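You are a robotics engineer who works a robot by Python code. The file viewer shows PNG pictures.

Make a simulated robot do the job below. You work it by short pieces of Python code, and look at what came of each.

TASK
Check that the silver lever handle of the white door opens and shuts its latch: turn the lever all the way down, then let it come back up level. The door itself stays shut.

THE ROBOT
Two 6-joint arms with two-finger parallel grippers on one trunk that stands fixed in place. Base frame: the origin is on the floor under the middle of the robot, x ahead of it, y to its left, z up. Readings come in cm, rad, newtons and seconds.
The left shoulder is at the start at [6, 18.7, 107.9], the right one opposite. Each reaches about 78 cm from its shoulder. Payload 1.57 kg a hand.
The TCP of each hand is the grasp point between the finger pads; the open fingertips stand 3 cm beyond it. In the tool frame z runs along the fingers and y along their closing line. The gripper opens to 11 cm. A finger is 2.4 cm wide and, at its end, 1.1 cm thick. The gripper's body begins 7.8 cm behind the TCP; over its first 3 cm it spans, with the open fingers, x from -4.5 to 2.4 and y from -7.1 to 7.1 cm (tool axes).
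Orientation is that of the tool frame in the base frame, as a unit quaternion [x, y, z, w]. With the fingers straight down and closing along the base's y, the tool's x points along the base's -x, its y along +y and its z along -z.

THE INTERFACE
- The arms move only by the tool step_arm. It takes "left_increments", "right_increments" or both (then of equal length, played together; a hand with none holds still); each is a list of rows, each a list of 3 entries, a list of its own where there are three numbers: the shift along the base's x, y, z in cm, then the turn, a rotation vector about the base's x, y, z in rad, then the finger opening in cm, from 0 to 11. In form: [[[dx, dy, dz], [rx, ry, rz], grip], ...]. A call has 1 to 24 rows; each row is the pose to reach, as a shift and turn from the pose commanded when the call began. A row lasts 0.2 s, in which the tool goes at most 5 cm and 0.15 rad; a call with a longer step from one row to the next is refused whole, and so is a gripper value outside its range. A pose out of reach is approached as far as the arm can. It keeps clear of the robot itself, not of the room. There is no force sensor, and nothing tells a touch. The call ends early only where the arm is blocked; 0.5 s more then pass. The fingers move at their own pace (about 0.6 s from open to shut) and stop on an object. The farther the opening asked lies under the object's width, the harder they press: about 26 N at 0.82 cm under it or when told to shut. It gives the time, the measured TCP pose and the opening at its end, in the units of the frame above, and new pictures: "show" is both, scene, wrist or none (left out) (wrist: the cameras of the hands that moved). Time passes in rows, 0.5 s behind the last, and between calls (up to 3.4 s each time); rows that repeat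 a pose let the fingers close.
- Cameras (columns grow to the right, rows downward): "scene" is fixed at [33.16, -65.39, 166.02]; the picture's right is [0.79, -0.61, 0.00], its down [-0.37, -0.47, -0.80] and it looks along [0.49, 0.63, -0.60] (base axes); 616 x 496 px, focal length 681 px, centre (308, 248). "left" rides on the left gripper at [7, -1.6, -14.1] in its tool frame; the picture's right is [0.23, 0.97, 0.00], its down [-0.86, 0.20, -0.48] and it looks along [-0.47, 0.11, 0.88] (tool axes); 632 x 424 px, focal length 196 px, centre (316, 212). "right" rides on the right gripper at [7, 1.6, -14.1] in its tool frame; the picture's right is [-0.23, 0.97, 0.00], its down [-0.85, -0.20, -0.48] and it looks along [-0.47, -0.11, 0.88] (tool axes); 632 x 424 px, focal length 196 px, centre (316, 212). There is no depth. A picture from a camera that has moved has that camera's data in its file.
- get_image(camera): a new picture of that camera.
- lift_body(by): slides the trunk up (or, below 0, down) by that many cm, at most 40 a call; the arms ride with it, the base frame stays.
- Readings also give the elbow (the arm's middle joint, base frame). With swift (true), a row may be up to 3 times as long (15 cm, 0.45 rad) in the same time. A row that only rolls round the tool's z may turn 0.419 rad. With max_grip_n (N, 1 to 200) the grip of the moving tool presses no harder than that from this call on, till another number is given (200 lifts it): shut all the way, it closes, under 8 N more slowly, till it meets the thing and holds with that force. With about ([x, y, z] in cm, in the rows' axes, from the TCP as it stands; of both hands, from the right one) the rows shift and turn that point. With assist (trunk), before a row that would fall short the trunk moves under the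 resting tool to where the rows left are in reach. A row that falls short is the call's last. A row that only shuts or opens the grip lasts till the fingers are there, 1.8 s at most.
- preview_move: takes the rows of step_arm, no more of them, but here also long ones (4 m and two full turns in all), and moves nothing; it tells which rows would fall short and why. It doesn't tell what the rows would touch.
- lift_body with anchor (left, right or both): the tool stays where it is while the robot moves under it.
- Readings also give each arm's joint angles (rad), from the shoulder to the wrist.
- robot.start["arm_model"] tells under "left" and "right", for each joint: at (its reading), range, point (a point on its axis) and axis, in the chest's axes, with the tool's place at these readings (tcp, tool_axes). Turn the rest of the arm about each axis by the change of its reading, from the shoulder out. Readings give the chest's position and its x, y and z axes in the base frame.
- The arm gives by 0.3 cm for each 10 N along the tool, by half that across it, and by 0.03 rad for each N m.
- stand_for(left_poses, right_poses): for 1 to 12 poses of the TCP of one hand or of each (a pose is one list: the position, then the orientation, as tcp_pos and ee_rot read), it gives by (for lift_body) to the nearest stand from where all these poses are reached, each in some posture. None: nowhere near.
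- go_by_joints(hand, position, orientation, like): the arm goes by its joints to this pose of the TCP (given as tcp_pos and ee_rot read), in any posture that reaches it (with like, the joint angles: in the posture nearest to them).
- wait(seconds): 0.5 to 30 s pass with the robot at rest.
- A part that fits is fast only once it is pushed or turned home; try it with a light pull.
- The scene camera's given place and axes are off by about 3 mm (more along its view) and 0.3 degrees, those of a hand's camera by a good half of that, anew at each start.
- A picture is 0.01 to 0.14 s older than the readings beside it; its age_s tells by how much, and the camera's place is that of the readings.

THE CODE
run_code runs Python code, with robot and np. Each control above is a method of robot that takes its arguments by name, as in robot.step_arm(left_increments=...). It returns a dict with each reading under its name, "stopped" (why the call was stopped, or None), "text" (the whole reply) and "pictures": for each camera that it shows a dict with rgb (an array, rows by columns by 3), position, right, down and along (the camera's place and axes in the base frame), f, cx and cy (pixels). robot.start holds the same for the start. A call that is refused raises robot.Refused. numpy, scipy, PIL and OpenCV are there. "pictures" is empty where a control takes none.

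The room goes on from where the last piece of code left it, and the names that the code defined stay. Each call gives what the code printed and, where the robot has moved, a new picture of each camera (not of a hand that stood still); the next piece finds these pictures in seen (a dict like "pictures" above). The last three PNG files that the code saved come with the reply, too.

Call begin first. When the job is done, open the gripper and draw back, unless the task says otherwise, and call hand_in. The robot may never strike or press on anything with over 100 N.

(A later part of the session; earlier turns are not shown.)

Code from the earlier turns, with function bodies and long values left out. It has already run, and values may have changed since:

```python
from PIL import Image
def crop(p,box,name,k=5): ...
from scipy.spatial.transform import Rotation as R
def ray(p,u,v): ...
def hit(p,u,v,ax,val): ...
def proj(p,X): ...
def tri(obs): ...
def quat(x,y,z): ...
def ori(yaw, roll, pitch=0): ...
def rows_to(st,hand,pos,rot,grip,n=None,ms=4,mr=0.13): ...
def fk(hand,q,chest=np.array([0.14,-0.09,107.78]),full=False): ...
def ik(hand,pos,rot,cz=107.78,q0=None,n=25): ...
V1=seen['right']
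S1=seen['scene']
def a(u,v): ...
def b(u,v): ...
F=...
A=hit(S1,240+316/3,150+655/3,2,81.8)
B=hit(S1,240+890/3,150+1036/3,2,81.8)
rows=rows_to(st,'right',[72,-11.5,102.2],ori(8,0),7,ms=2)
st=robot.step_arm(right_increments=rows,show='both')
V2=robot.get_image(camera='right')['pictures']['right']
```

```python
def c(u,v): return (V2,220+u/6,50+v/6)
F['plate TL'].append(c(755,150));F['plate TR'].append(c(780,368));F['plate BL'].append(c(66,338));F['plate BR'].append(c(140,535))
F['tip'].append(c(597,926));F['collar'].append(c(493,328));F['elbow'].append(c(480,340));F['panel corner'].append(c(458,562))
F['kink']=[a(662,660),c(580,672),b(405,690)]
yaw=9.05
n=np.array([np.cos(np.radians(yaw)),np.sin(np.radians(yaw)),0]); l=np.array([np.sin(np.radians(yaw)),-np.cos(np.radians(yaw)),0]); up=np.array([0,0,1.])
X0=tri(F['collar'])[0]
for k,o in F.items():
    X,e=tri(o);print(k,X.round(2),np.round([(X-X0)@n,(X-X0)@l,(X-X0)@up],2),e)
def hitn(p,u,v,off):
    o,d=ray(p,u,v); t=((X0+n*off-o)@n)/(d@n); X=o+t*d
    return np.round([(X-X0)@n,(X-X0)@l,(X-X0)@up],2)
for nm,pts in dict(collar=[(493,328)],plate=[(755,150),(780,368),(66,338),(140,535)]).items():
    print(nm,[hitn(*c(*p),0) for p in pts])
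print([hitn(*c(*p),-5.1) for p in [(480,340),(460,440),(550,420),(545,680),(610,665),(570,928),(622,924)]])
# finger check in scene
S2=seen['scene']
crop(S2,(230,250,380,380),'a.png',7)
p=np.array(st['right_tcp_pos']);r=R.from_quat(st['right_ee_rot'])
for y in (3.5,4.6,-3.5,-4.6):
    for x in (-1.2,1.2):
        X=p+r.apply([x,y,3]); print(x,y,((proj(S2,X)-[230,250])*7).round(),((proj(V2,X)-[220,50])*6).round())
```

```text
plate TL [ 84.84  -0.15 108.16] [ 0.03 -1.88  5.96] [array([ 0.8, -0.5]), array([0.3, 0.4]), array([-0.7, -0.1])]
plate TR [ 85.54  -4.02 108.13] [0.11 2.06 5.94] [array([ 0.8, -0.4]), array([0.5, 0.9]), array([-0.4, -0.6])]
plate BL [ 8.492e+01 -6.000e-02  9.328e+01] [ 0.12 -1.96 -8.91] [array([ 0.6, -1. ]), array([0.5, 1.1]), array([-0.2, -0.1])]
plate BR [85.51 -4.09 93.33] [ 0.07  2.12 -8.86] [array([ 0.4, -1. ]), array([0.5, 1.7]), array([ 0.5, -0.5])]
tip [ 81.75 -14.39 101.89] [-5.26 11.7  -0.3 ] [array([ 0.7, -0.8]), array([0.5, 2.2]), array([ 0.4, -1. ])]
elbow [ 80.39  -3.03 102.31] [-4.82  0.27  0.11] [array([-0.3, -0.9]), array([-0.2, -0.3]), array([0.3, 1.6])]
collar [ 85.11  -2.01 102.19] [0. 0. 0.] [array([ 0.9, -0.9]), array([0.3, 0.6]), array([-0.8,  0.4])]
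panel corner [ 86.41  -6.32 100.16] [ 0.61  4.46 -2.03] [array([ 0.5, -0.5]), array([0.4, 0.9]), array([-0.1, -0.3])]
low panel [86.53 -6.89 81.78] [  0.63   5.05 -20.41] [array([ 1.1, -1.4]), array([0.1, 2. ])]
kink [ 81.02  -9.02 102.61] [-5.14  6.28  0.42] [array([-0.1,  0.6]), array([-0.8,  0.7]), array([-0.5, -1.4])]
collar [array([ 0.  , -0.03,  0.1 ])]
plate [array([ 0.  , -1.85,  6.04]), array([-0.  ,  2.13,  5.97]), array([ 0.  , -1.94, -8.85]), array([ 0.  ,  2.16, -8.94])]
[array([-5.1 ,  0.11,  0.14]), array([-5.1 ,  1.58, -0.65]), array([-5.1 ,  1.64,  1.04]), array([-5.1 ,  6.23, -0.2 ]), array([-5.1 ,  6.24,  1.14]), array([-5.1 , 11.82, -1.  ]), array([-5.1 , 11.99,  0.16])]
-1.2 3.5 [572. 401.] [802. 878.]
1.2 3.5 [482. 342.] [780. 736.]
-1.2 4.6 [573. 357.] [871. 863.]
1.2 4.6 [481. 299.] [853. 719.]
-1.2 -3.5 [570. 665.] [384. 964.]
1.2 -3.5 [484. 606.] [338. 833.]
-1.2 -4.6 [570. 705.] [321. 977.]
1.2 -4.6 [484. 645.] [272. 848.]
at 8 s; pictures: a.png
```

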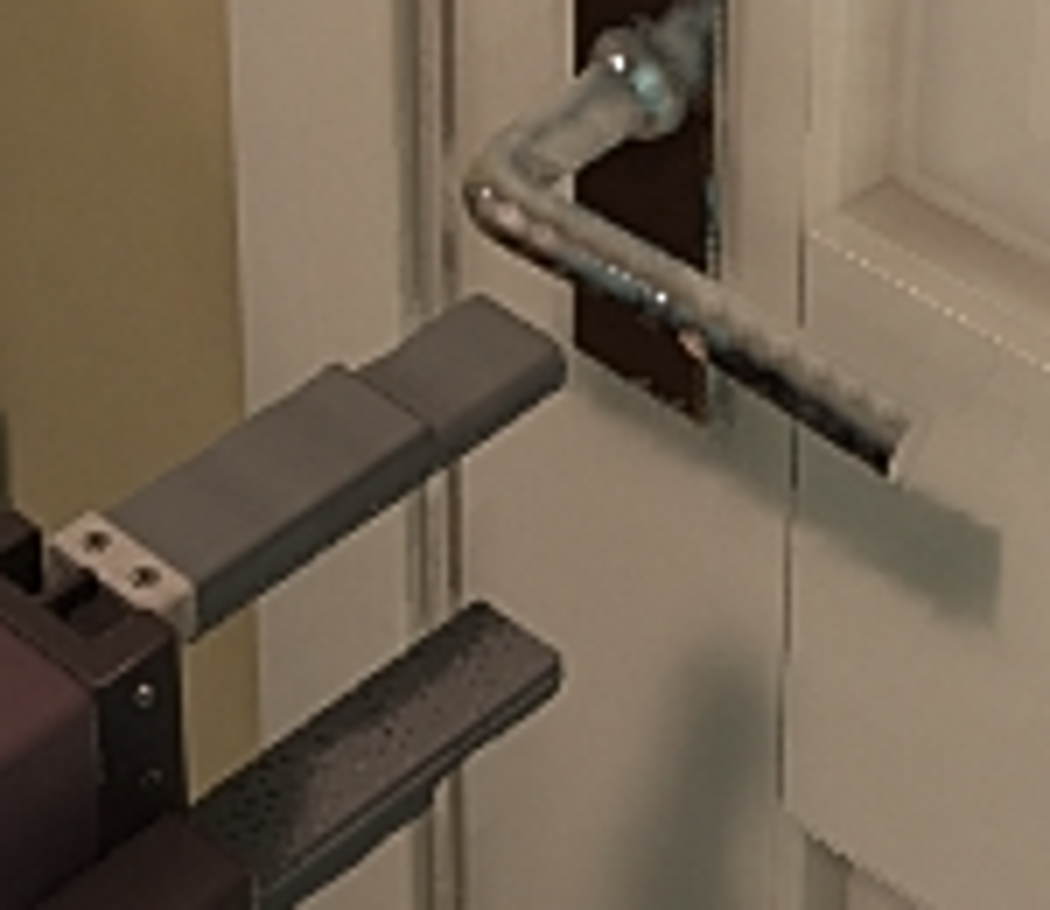

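```python
C=np.array([85.12,-2.06,102.28])
G=C+9*l-5.7*n+0.0*up
ROLL0=8
def pose(th,dn=0):
    Rt=R.from_rotvec(n*np.radians(th))
    return C+Rt.apply(G-C)+dn*n, Rt*ori(yaw,ROLL0)
q=st['right_joint angles']
for th in (0,15,30,45,60,70):
    p,r=pose(th);q,e=ik('right',p,r,95,q0=q);print(th,p.round(2),q.round(2),round(e,3))
p,r=pose(0,-5)
st=robot.step_arm(right_increments=rows_to(st,'right',p,r,5,ms=1.5,mr=.05));print(st['right_tcp_pos'],p)
p,r=pose(0)
rows=rows_to(st,'right',p,r,5,ms=.8)
print(robot.preview_move(right_increments=rows)['text'])
st=robot.step_arm(right_increments=rows,show='both');print(st['text'],p,r.as_quat())
crop(st['pictures']['scene'],(250,210,390,360),'a.png',6)
crop(st['pictures']['right'],(190,40,430,270),'b.png',4)
```

```text
0 [ 80.91 -11.84 102.28] [-0.06  1.02  0.    0.88 -0.3  -0.34  1.99] 0.0
15 [ 80.86 -11.54  99.95] [-0.07  1.05  0.    0.91 -0.24 -0.4   2.19] 0.0
30 [ 80.72 -10.65  97.78] [-0.08  1.08  0.    0.94 -0.17 -0.45  2.39] 0.0
45 [80.49 -9.24 95.92] [-0.11  1.11  0.    0.96 -0.1  -0.49  2.58] 0.0
60 [80.2  -7.4  94.49] [-0.15  1.13  0.    0.96 -0.02 -0.52  2.77] 0.0
70 [79.98 -6.   93.82] [-0.18  1.15  0.    0.96  0.04 -0.54  2.9 ] 0.0
[76.06, -12.59, 102.23] [ 75.96886642 -12.63103374 102.28      ]
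every row is in reach
time: 10.6
left_tcp_pos: [33.49, 7.61, 110.98]
left_ee_rot: [-0.001, 1.0, 0.0, -0.001]
left_grip_width: 11.0
left_joint angles: [-0.387, 0.152, 0.0, 1.035, 0.0, 1.957, 0.387]
left_elbow: [13.04, 15.79, 122.88]
right_tcp_pos: [80.84, -11.81, 102.26]
right_ee_rot: [0.496, 0.505, 0.567, 0.421]
right_grip_width: 5.03
right_joint angles: [-0.063, 1.007, 0.0, 0.897, -0.274, -0.344, 1.967]
right_elbow: [32.01, -17.39, 107.65]
right joints allow a turn about the tool's z of: [1.047, -4.887]
trunk travel left (down, up): [-47.7, 51.3]
chest position: [0.18, 0.06, 95.08]
chest axes: [[1.0, 0.0, -0.0017], [0.0, 1.0, 0.0001], [0.0017, -0.0001, 1.0]] [ 80.90662367 -11.84455211 102.28      ] [0.49539758 0.50456044 0.56859611 0.42035517]
at 11 s; pictures: scene, right, a.png, b.png
```

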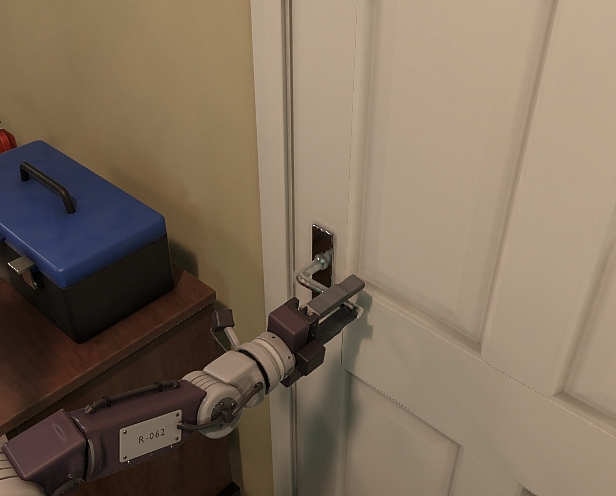

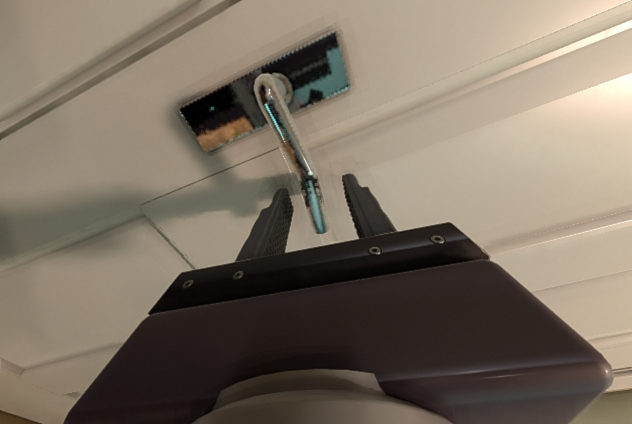

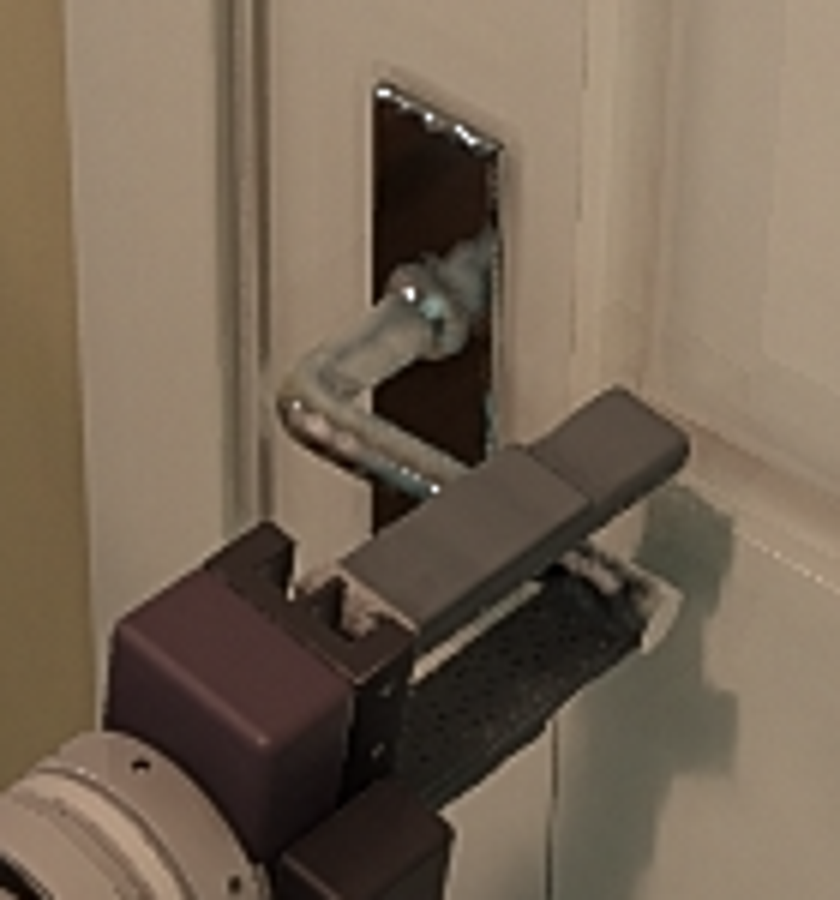

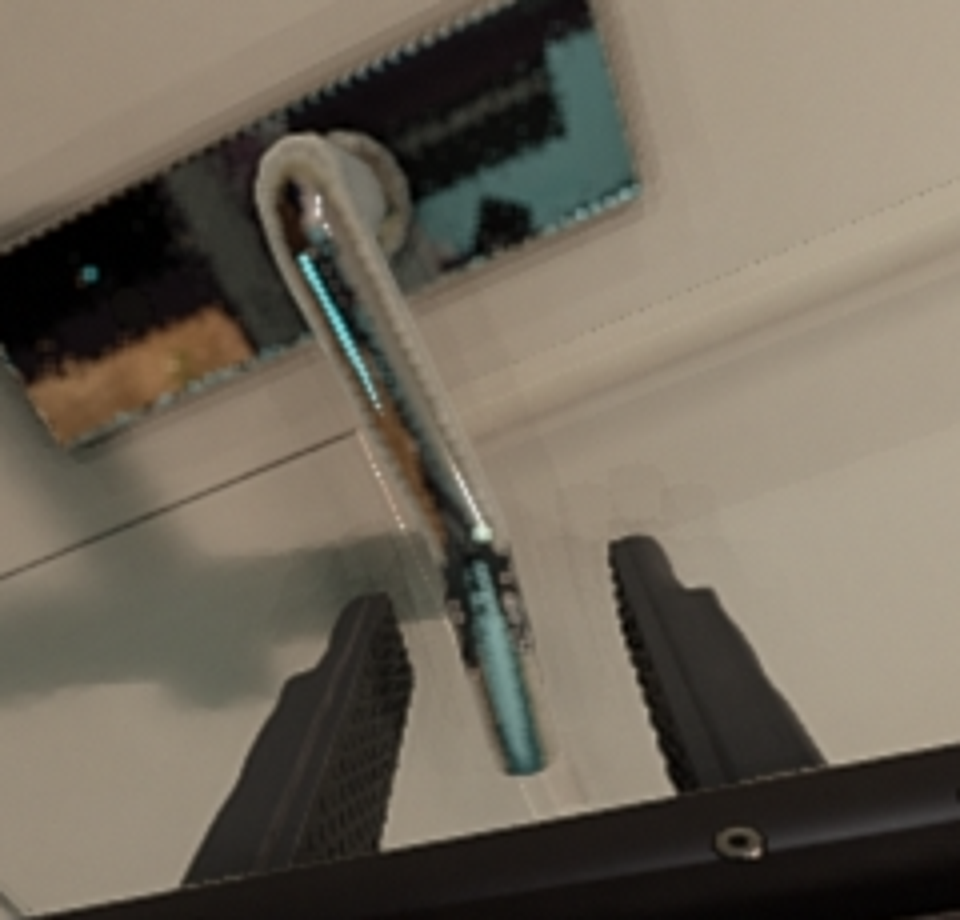

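```python
V3=st['pictures']['right'];S3=st['pictures']['scene']
def d_(u,v): return (V3,190+u/4,40+v/4)
print([hitn(*d_(*p),-5.15) for p in [(305,185),(445,570),(508,555),(505,775),(545,768)]], hitn(*d_(352,195),0))
print(tri(F['tip']+[d_(525,770)]))
st=robot.step_arm(right_increments=[[[0,0,0],[0,0,0],2.5],[[0,0,0],[0,0,0],2.5]]+[[[0,0,0],[0,0,0],0]]*6,max_grip_n=22,show='both');print(st['text'])
Vg=st['pictures']['right'];Sg=st['pictures']['scene'];stg=st
crop(Sg,(250,210,390,360),'a.png',6)
crop(Vg,(190,40,430,270),'b.png',4)
```

```text
[array([-5.15,  0.34,  0.01]), array([-5.15,  7.05, -0.42]), array([-5.15,  7.2 ,  0.85]), array([-5.15, 12.08, -1.07]), array([-5.15, 12.22, -0.15])] [-0.    0.13 -0.04]
(array([ 81.66635933, -14.44298166, 101.84477082]), [array([ 0.5, -0.4]), array([0.3, 2.9]), array([ 0.1, -0.3]), array([ 1.2, -2.7])])
time: 13.7
left_tcp_pos: [33.76, 7.25, 110.92]
left_ee_rot: [0.0, 1.0, 0.0, -0.002]
left_grip_width: 11.0
left_joint angles: [-0.389, 0.15, 0.0, 1.035, 0.0, 1.957, 0.387]
left_elbow: [13.07, 15.88, 123.06]
right_tcp_pos: [80.95, -11.9, 102.1]
right_ee_rot: [0.497, 0.506, 0.568, 0.419]
right_grip_width: 1.57
right_joint angles: [-0.061, 1.004, 0.0, 0.904, -0.295, -0.349, 1.988]
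right_elbow: [31.65, -17.11, 107.84]
right joints allow a turn about the tool's z of: [1.047, -4.887]
trunk travel left (down, up): [-47.7, 51.3]
chest position: [0.24, 0.03, 94.97]
chest axes: [[1.0, -0.0001, -0.0034], [0.0001, 1.0, 0.0006], [0.0034, -0.0006, 1.0]]
at 14 s; pictures: scene, right, a.png, b.png
```

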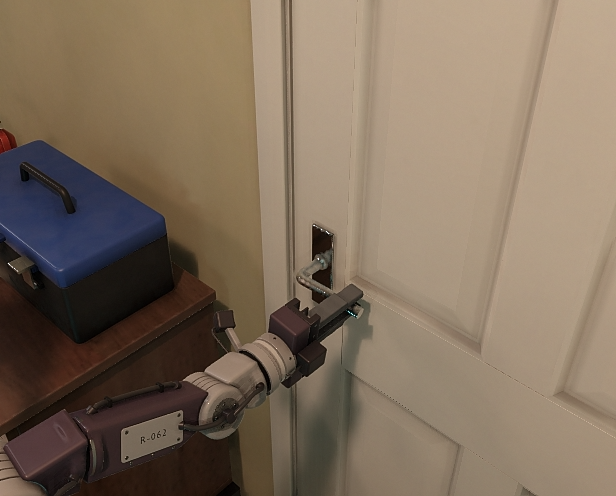

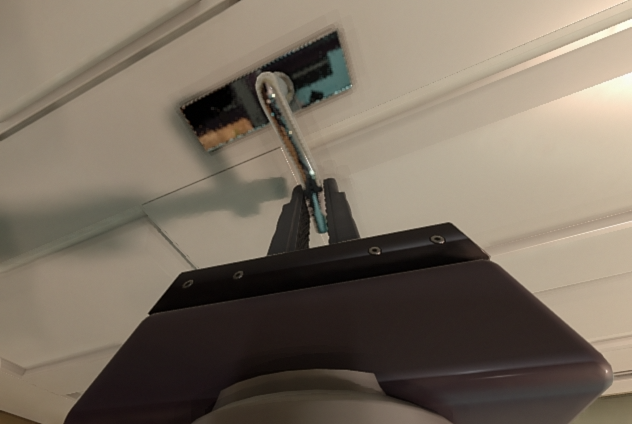

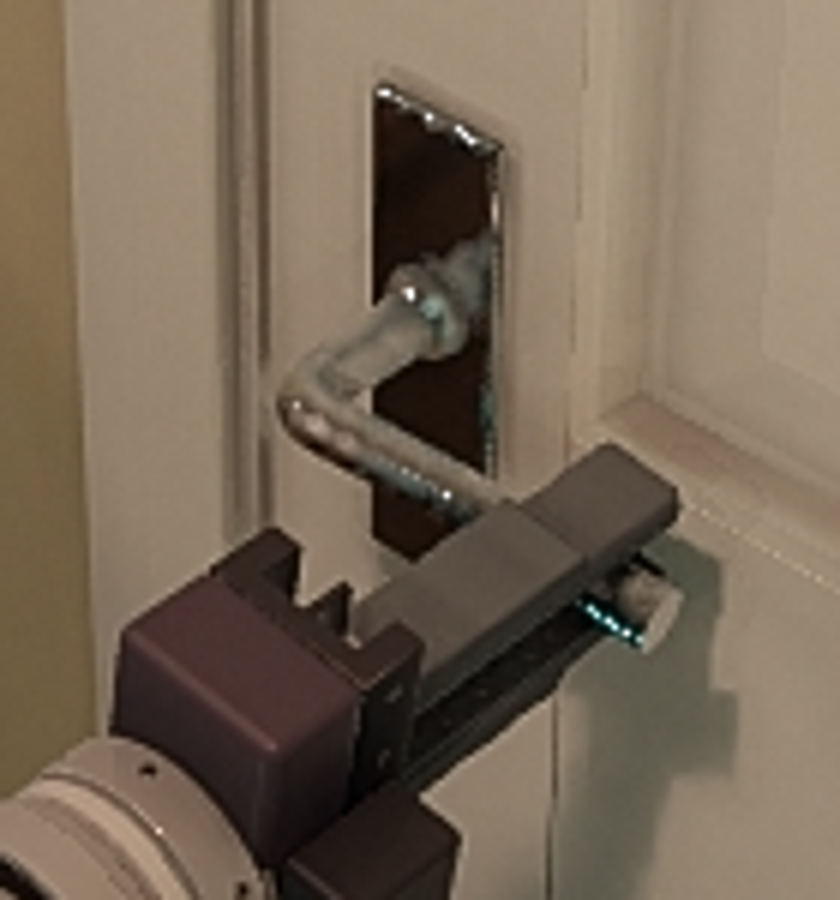

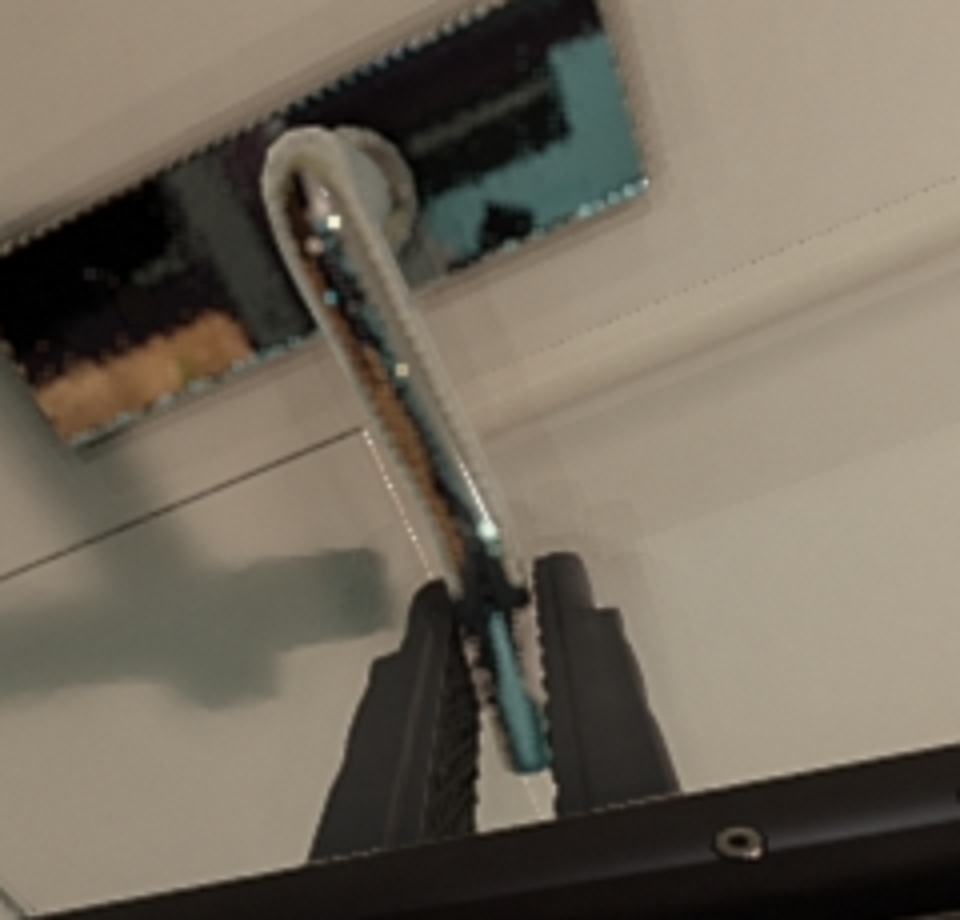

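```python
TH=0.0; LOG={}
def report(st):
    p=np.array(st['right_tcp_pos']);r=R.from_quat(st['right_ee_rot']);pc,rc=pose(TH)
    v=p-C; ang=np.degrees(np.arctan2(-v@up,v@l)); 
    t=np.cross(n,R.from_rotvec(n*np.radians(TH)).apply(l)); rad=R.from_rotvec(n*np.radians(TH)).apply(l)
    e=p-pc; er=(r*rc.inv()).as_rotvec()
    print(f"cmd {TH:.1f} ang {ang:.1f} err tan {e@t:.2f} rad {e@rad:.2f} n {e@n:.2f} | rot n {er@n:.3f} rad {er@rad:.3f} tan {er@t:.3f} | grip {st['right_grip_width']} stopped {st['stopped']} chest {st['chest position']}")
    return e@t
def turn(th,step=1.5,grip=0,show='both'):
    global TH,st
    k=int(max(1,np.ceil(abs(th-TH)/step)));p0,r0=pose(TH);rows=[]
    for t in np.linspace(TH,th,k+1)[1:]:
        p,r=pose(t);rows.append([(p-p0).tolist(),(r*r0.inv()).as_rotvec().tolist(),grip])
    rows.append(rows[-1])
    st=robot.step_arm(right_increments=rows,show=show);TH=th;LOG[th]=st
    return report(st)
def shots():
    crop(st['pictures']['scene'],(250,210,390,370),'a.png',6)
    crop(st['pictures']['right'],(190,10,430,270),'b.png',4)
report(st)
for th in (5,10,15,20,24):
    e=turn(th)
    if e<-0.55 or st['stopped'] or st['right_grip_width']>1.9: break
shots()
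```

```text
cmd 0.0 ang 1.1 err tan 0.18 rad 0.06 n 0.03 | rot n 0.001 rad -0.005 tan -0.001 | grip 1.57 stopped None chest [0.24, 0.03, 94.97]
cmd 5.0 ang 3.0 err tan -0.32 rad 0.02 n 0.01 | rot n -0.025 rad 0.003 tan -0.004 | grip 1.62 stopped None chest [0.36, -0.0, 95.07]
cmd 10.0 ang 8.5 err tan -0.24 rad 0.03 n -0.03 | rot n -0.019 rad 0.007 tan -0.002 | grip 1.65 stopped None chest [0.37, -0.0, 95.07]
cmd 15.0 ang 13.4 err tan -0.25 rad 0.00 n -0.08 | rot n -0.022 rad -0.000 tan 0.003 | grip 1.63 stopped None chest [0.36, -0.04, 95.07]
cmd 20.0 ang 18.0 err tan -0.31 rad 0.05 n -0.14 | rot n -0.022 rad 0.004 tan 0.000 | grip 1.62 stopped None chest [0.34, -0.01, 95.07]
cmd 24.0 ang 22.5 err tan -0.24 rad 0.10 n -0.03 | rot n -0.022 rad 0.001 tan 0.003 | grip 1.58 stopped None chest [0.36, -0.03, 95.07]
at 20 s; pictures: scene, right, a.png, b.png
```

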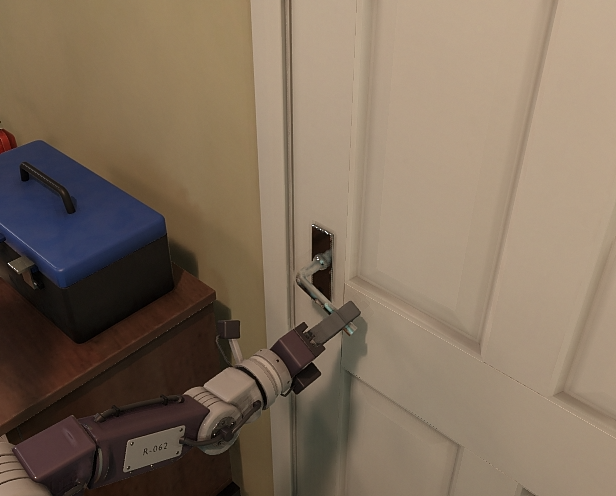

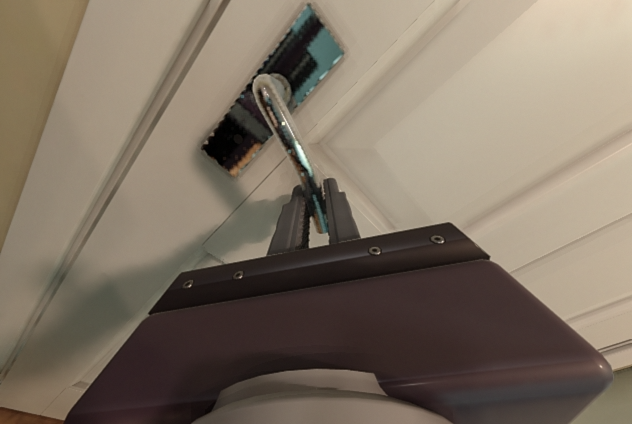

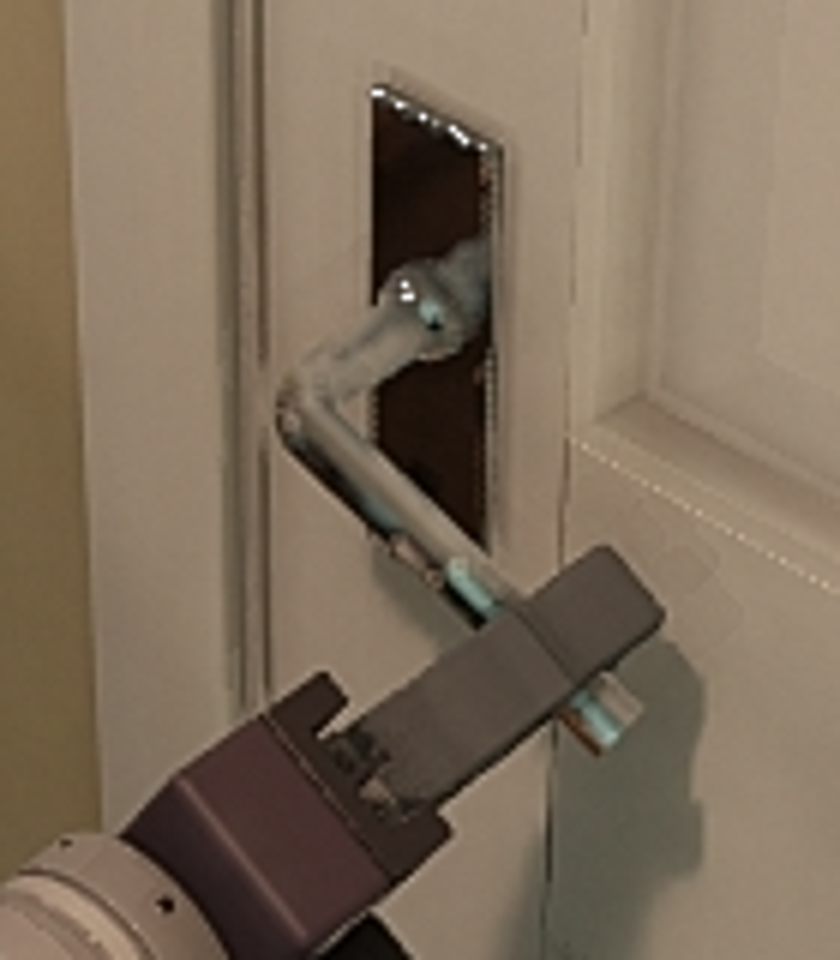

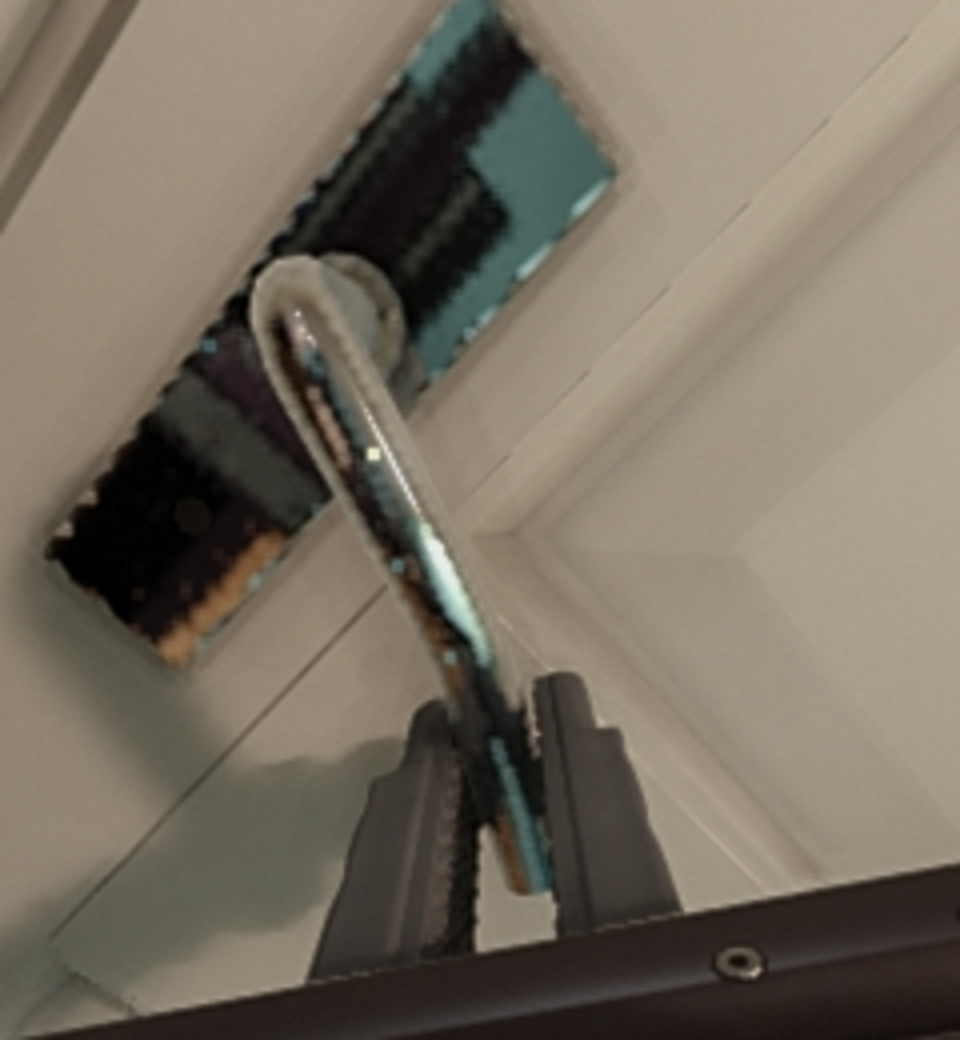

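```python
for th in range(26,56,2):
    e=turn(th,step=1)
    if e<-0.52 or st['stopped'] or st['right_grip_width']>1.85: break
shots()
```

```text
cmd 26.0 ang 24.4 err tan -0.24 rad -0.08 n 0.06 | rot n -0.021 rad 0.004 tan 0.002 | grip 1.58 stopped None chest [0.36, -0.04, 95.07]
cmd 28.0 ang 25.4 err tan -0.40 rad 0.09 n -0.12 | rot n -0.023 rad 0.006 tan -0.001 | grip 1.6 stopped None chest [0.38, -0.02, 95.07]
cmd 30.0 ang 28.3 err tan -0.27 rad 0.20 n -0.03 | rot n -0.021 rad 0.004 tan 0.001 | grip 1.57 stopped None chest [0.37, -0.04, 95.07]
cmd 32.0 ang 30.8 err tan -0.20 rad 0.07 n -0.02 | rot n -0.018 rad 0.007 tan -0.002 | grip 1.63 stopped None chest [0.35, -0.03, 95.07]
cmd 34.0 ang 32.8 err tan -0.19 rad 0.13 n -0.13 | rot n -0.019 rad 0.005 tan 0.002 | grip 1.62 stopped None chest [0.38, -0.01, 95.07]
cmd 36.0 ang 33.9 err tan -0.34 rad -0.01 n 0.01 | rot n -0.022 rad 0.002 tan -0.001 | grip 1.62 stopped None chest [0.39, -0.02, 95.07]
cmd 38.0 ang 35.9 err tan -0.33 rad 0.23 n -0.06 | rot n -0.018 rad 0.005 tan -0.001 | grip 1.62 stopped None chest [0.38, -0.04, 95.07]
cmd 40.0 ang 38.1 err tan -0.30 rad 0.02 n 0.01 | rot n -0.018 rad 0.006 tan -0.002 | grip 1.62 stopped None chest [0.39, -0.04, 95.07]
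cmd 42.0 ang 40.6 err tan -0.21 rad -0.05 n -0.02 | rot n -0.015 rad 0.005 tan -0.001 | grip 1.63 stopped None chest [0.39, -0.04, 95.07]
cmd 44.0 ang 40.8 err tan -0.50 rad -0.08 n -0.04 | rot n -0.019 rad 0.008 tan -0.003 | grip 1.65 stopped None chest [0.43, -0.19, 94.98]
cmd 46.0 ang 41.2 err tan -0.76 rad -0.07 n -0.05 | rot n -0.021 rad 0.020 tan -0.005 | grip 1.72 stopped None chest [0.4, -0.24, 94.98]
at 28 s; pictures: scene, right, a.png, b.png
```

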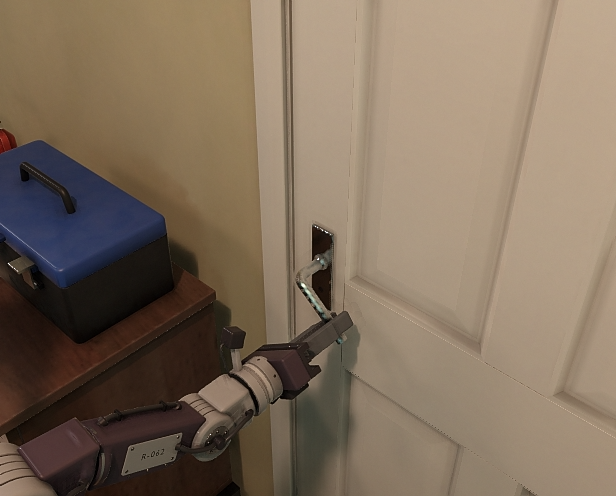

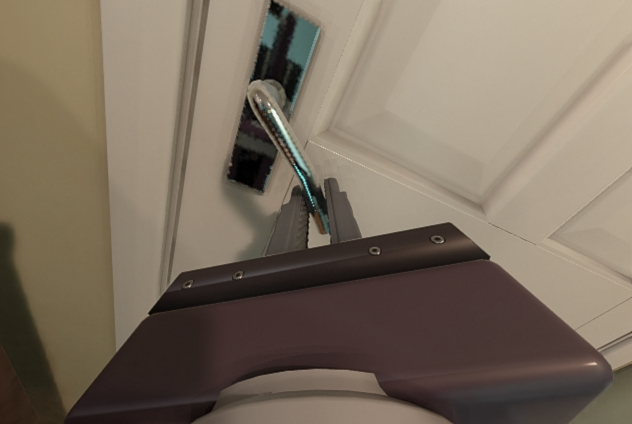

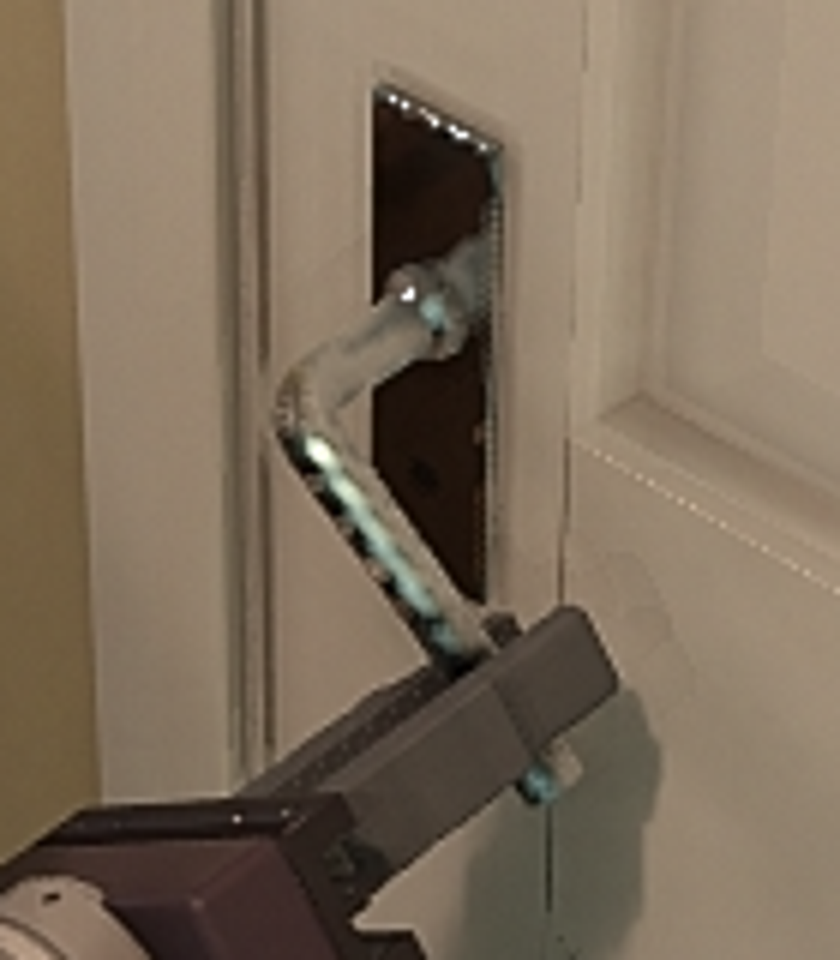

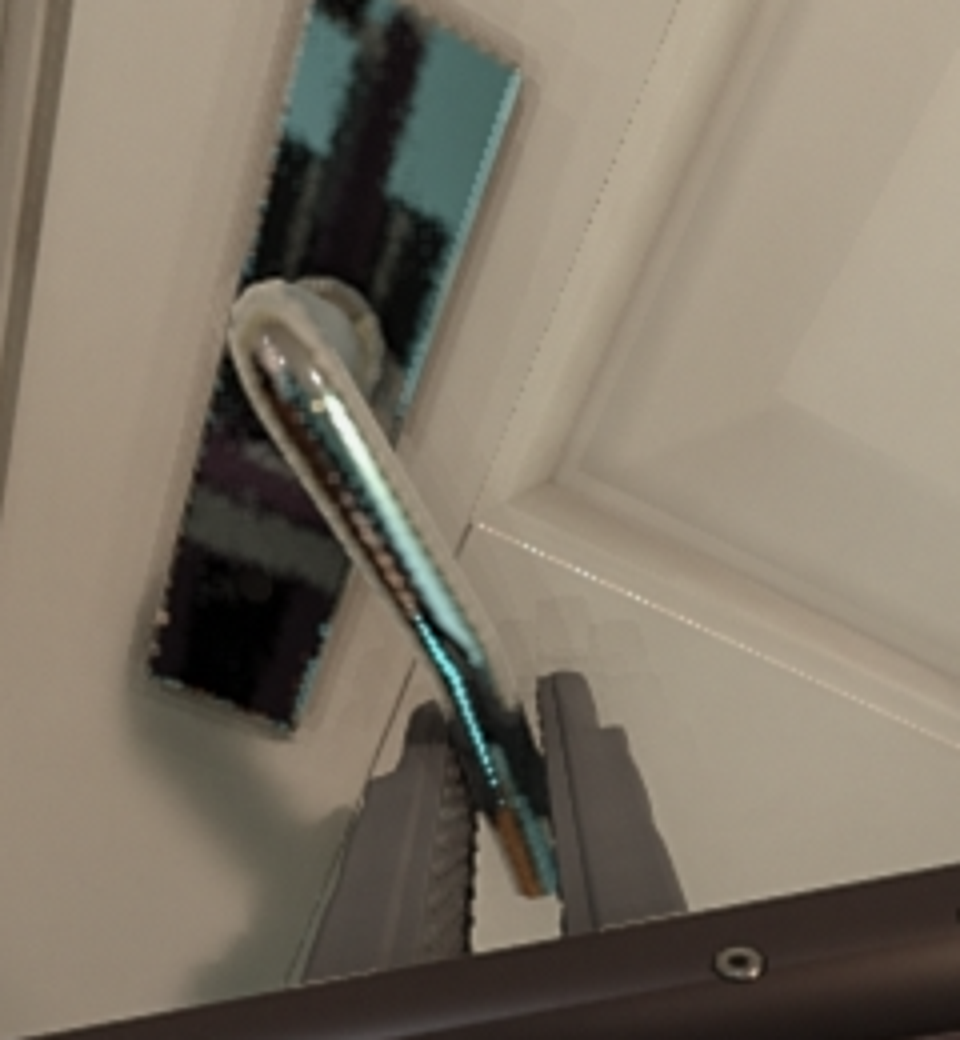

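```python
from PIL import ImageDraw
tiles=[]
for th in (38,40,42,44,46):
    p=LOG[th]['pictures']['scene'];box=(290,265,355,350);k=6
    im=Image.fromarray(np.asarray(p['rgb']).astype(np.uint8)).crop(box).resize((65*k,85*k),Image.BICUBIC);dr=ImageDraw.Draw(im)
    for ang,col in ((35,'yellow'),(40,'red'),(45,'blue')):
        Rt=R.from_rotvec(n*np.radians(ang))
        for ll,zz in ((6.25,.42),(11.75,-.35)):
            uv=(proj(p,X0+Rt.apply(ll*l+zz*up)-5.2*n)-box[:2])*k
            dr.ellipse([uv[0]-2,uv[1]-2,uv[0]+2,uv[1]+2],fill=col)
    dr.text((5,5),str(th));tiles.append(np.array(im))
Image.fromarray(np.hstack(tiles)).save('a.png')
g=lambda th:np.asarray(LOG[th]['pictures']['scene']['rgb']).astype(float)[265:350,290:355].mean(2)
D=[np.clip(128+3*(g(b_)-g(a_)),0,255) for a_,b_ in ((36,38),(38,40),(40,42),(42,44),(44,46))]
Image.fromarray(np.hstack(D).astype(np.uint8)).resize((65*5*5,85*5),Image.BICUBIC).save('b.png')
```

```text
at 28 s; pictures: a.png, b.png
```

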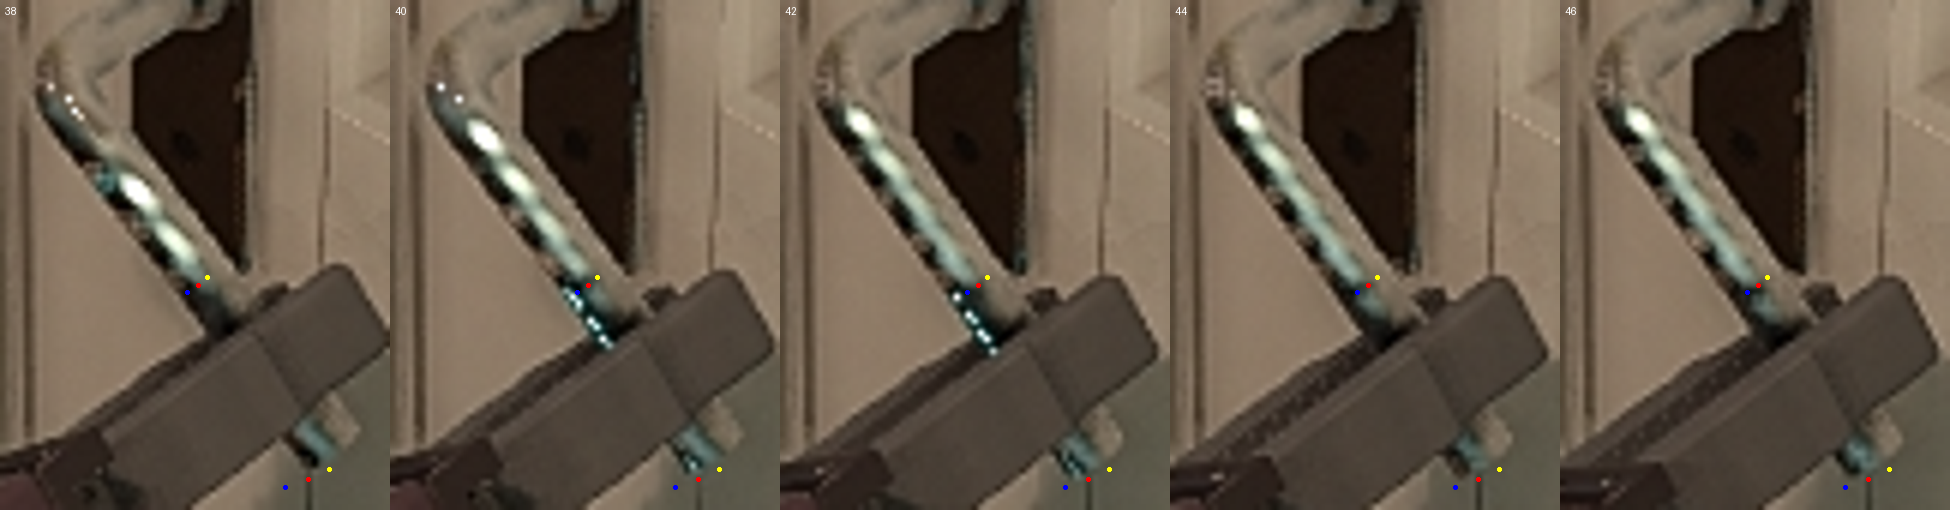

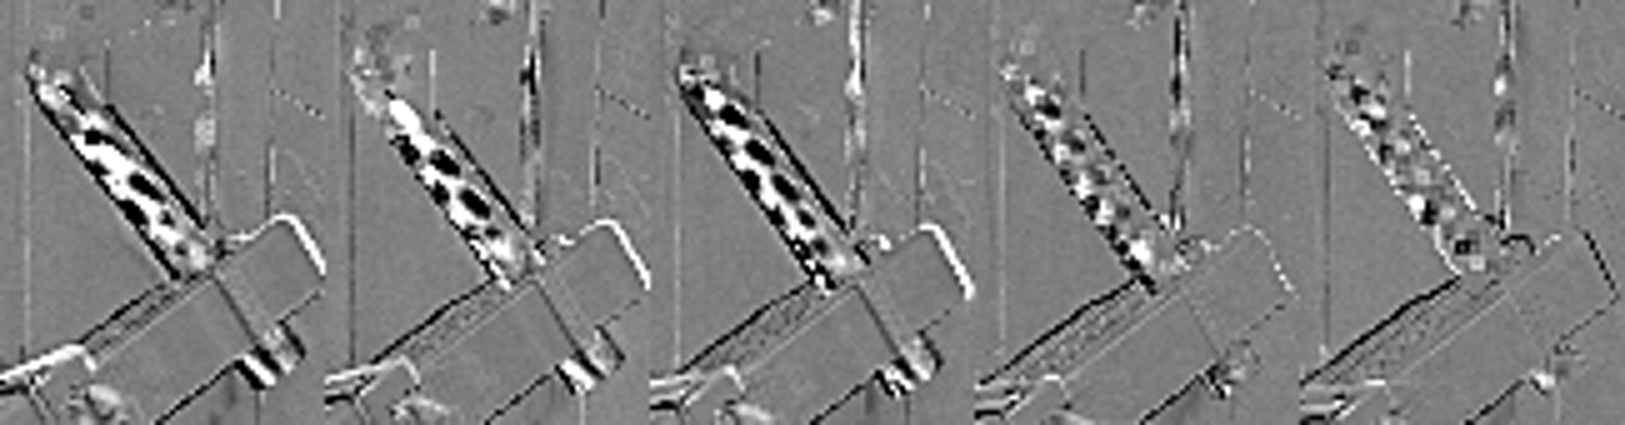

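```python
for th in (40,25,10,3):
    turn(th,step=1.5)
shots()
```

```text
cmd 40.0 ang 38.7 err tan -0.20 rad -0.10 n -0.13 | rot n -0.014 rad 0.003 tan -0.000 | grip 1.61 stopped None chest [0.4, -0.12, 95.04]
cmd 25.0 ang 24.6 err tan -0.06 rad -0.05 n -0.17 | rot n -0.016 rad 0.002 tan -0.002 | grip 1.61 stopped None chest [0.12, -0.03, 94.9]
cmd 10.0 ang 9.7 err tan -0.05 rad -0.30 n 0.01 | rot n -0.013 rad 0.001 tan -0.005 | grip 1.61 stopped None chest [0.13, 0.07, 95.03]
cmd 3.0 ang 2.9 err tan -0.01 rad -0.19 n -0.08 | rot n -0.010 rad 0.004 tan -0.008 | grip 1.61 stopped None chest [0.12, 0.09, 95.03]
at 36 s; pictures: scene, right, a.png, b.png
```

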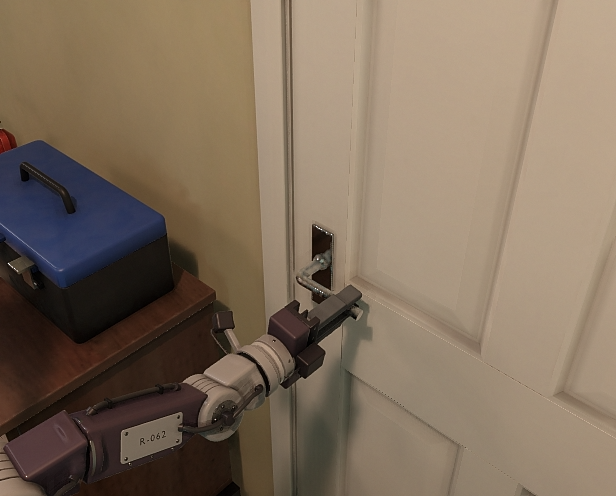

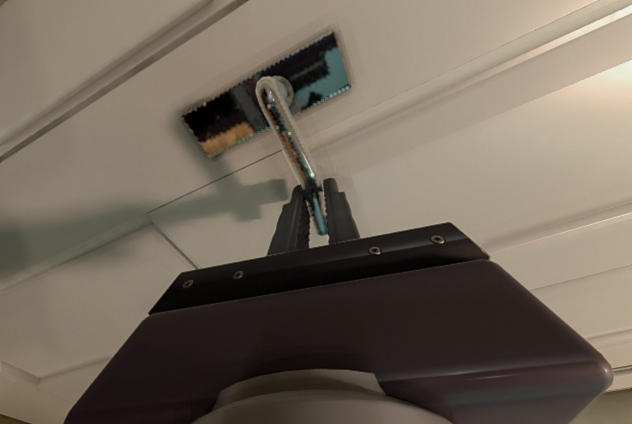

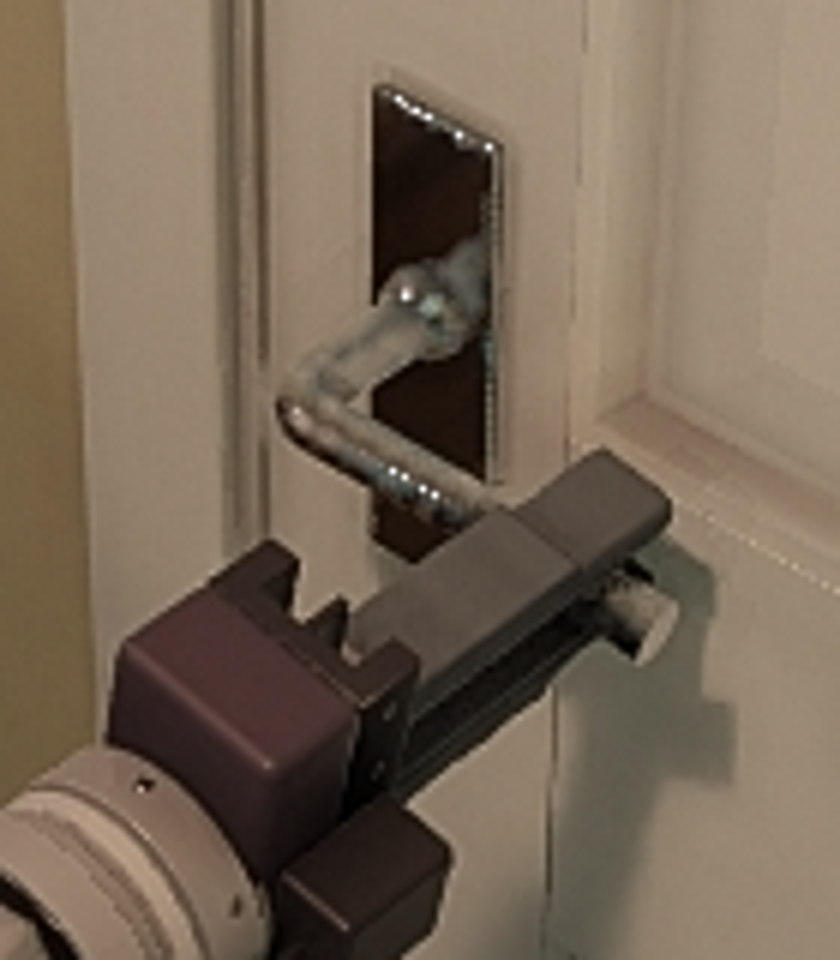

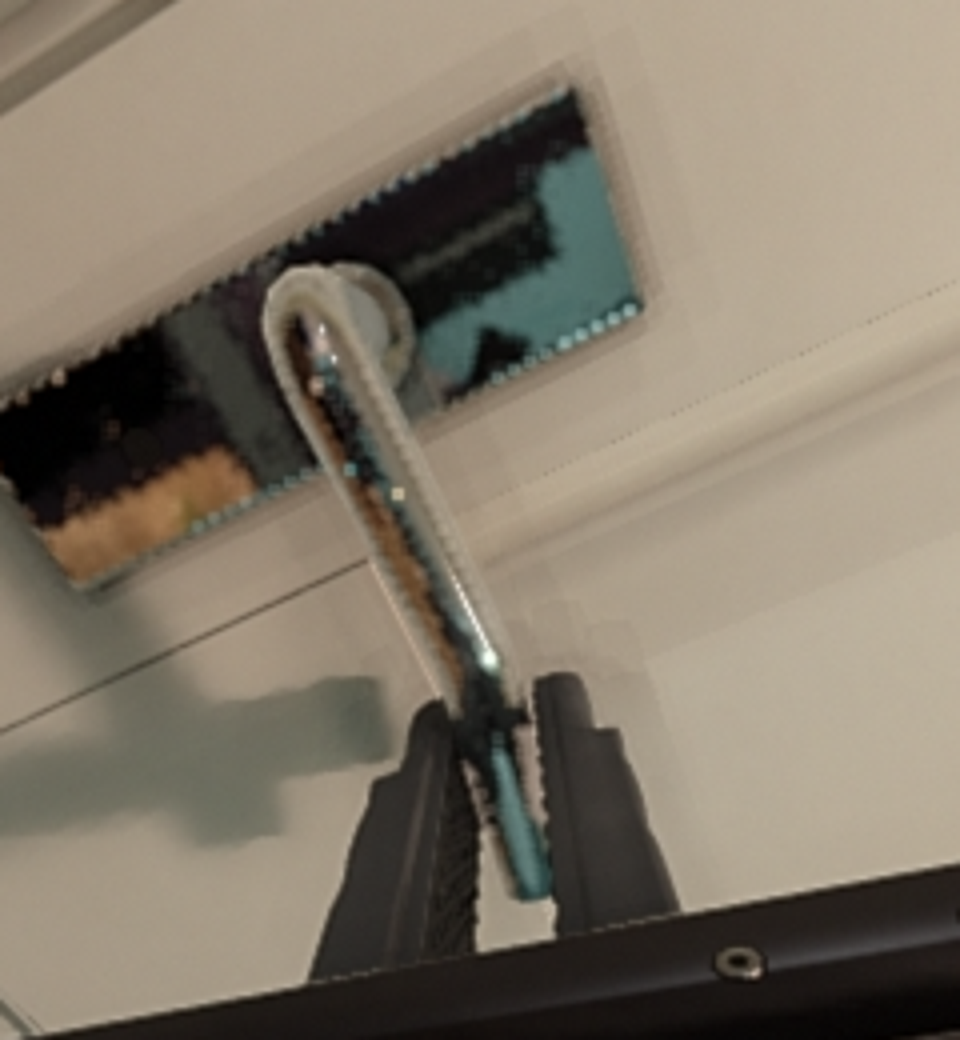

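```python
turn(1.5)
z3=[0,0,0]
st=robot.step_arm(right_increments=[[z3,z3,g_] for g_ in (2,3,5,6,6)]);print(st['right_grip_width'])
if st['right_grip_width']>5:
    rows=[[(-n*d).tolist(),z3,6] for d in (1,2.5,4,6,8,10,12,14,16)]
    print(robot.preview_move(right_increments=rows)['text'])
    st=robot.step_arm(right_increments=rows)
    st=robot.step_arm(right_increments=[[z3,z3,11]]*3,max_grip_n=200,show='both');print(st['text'])
Sf=robot.get_image(camera='scene')['pictures']['scene']
box=(270,200,390,340)
ims=[np.array(Image.fromarray(np.asarray(p['rgb']).astype(np.uint8)).crop(box).resize((600,700),Image.BICUBIC)) for p in (S1,Sf)]
Image.fromarray(np.hstack(ims)).save('a.png')
df=np.asarray(Sf['rgb']).astype(float).mean(2)-np.asarray(S1['rgb']).astype(float).mean(2)
Image.fromarray(np.clip(128+3*df,0,255).astype(np.uint8)).resize((1232,992)).save('b.png')
```

```text
cmd 1.5 ang 1.4 err tan -0.02 rad -0.23 n -0.01 | rot n -0.009 rad 0.003 tan -0.005 | grip 1.61 stopped None chest [0.12, 0.1, 95.03]
5.96
every row is in reach
time: 42.3
left_tcp_pos: [33.66, 7.46, 110.92]
left_ee_rot: [0.0, 1.0, 0.0, -0.002]
left_grip_width: 11.0
left_joint angles: [-0.387, 0.155, 0.0, 1.031, 0.0, 1.957, 0.386]
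left_elbow: [13.1, 15.65, 122.35]
right_tcp_pos: [64.99, -14.36, 102.24]
right_ee_rot: [0.501, 0.499, 0.574, 0.413]
right_grip_width: 11.01
right_joint angles: [-0.014, 0.468, 0.0, 1.958, -0.194, -0.867, 1.861]
right_elbow: [21.84, -18.63, 119.08]
right joints allow a turn about the tool's z of: [1.047, -4.887]
trunk travel left (down, up): [-47.7, 51.3]
chest position: [0.11, -0.01, 94.92]
chest axes: [[1.0, 0.0, -0.0011], [0.0, 1.0, 0.0002], [0.0011, -0.0002, 1.0]]
at 42 s; pictures: scene, right, a.png, b.png
```

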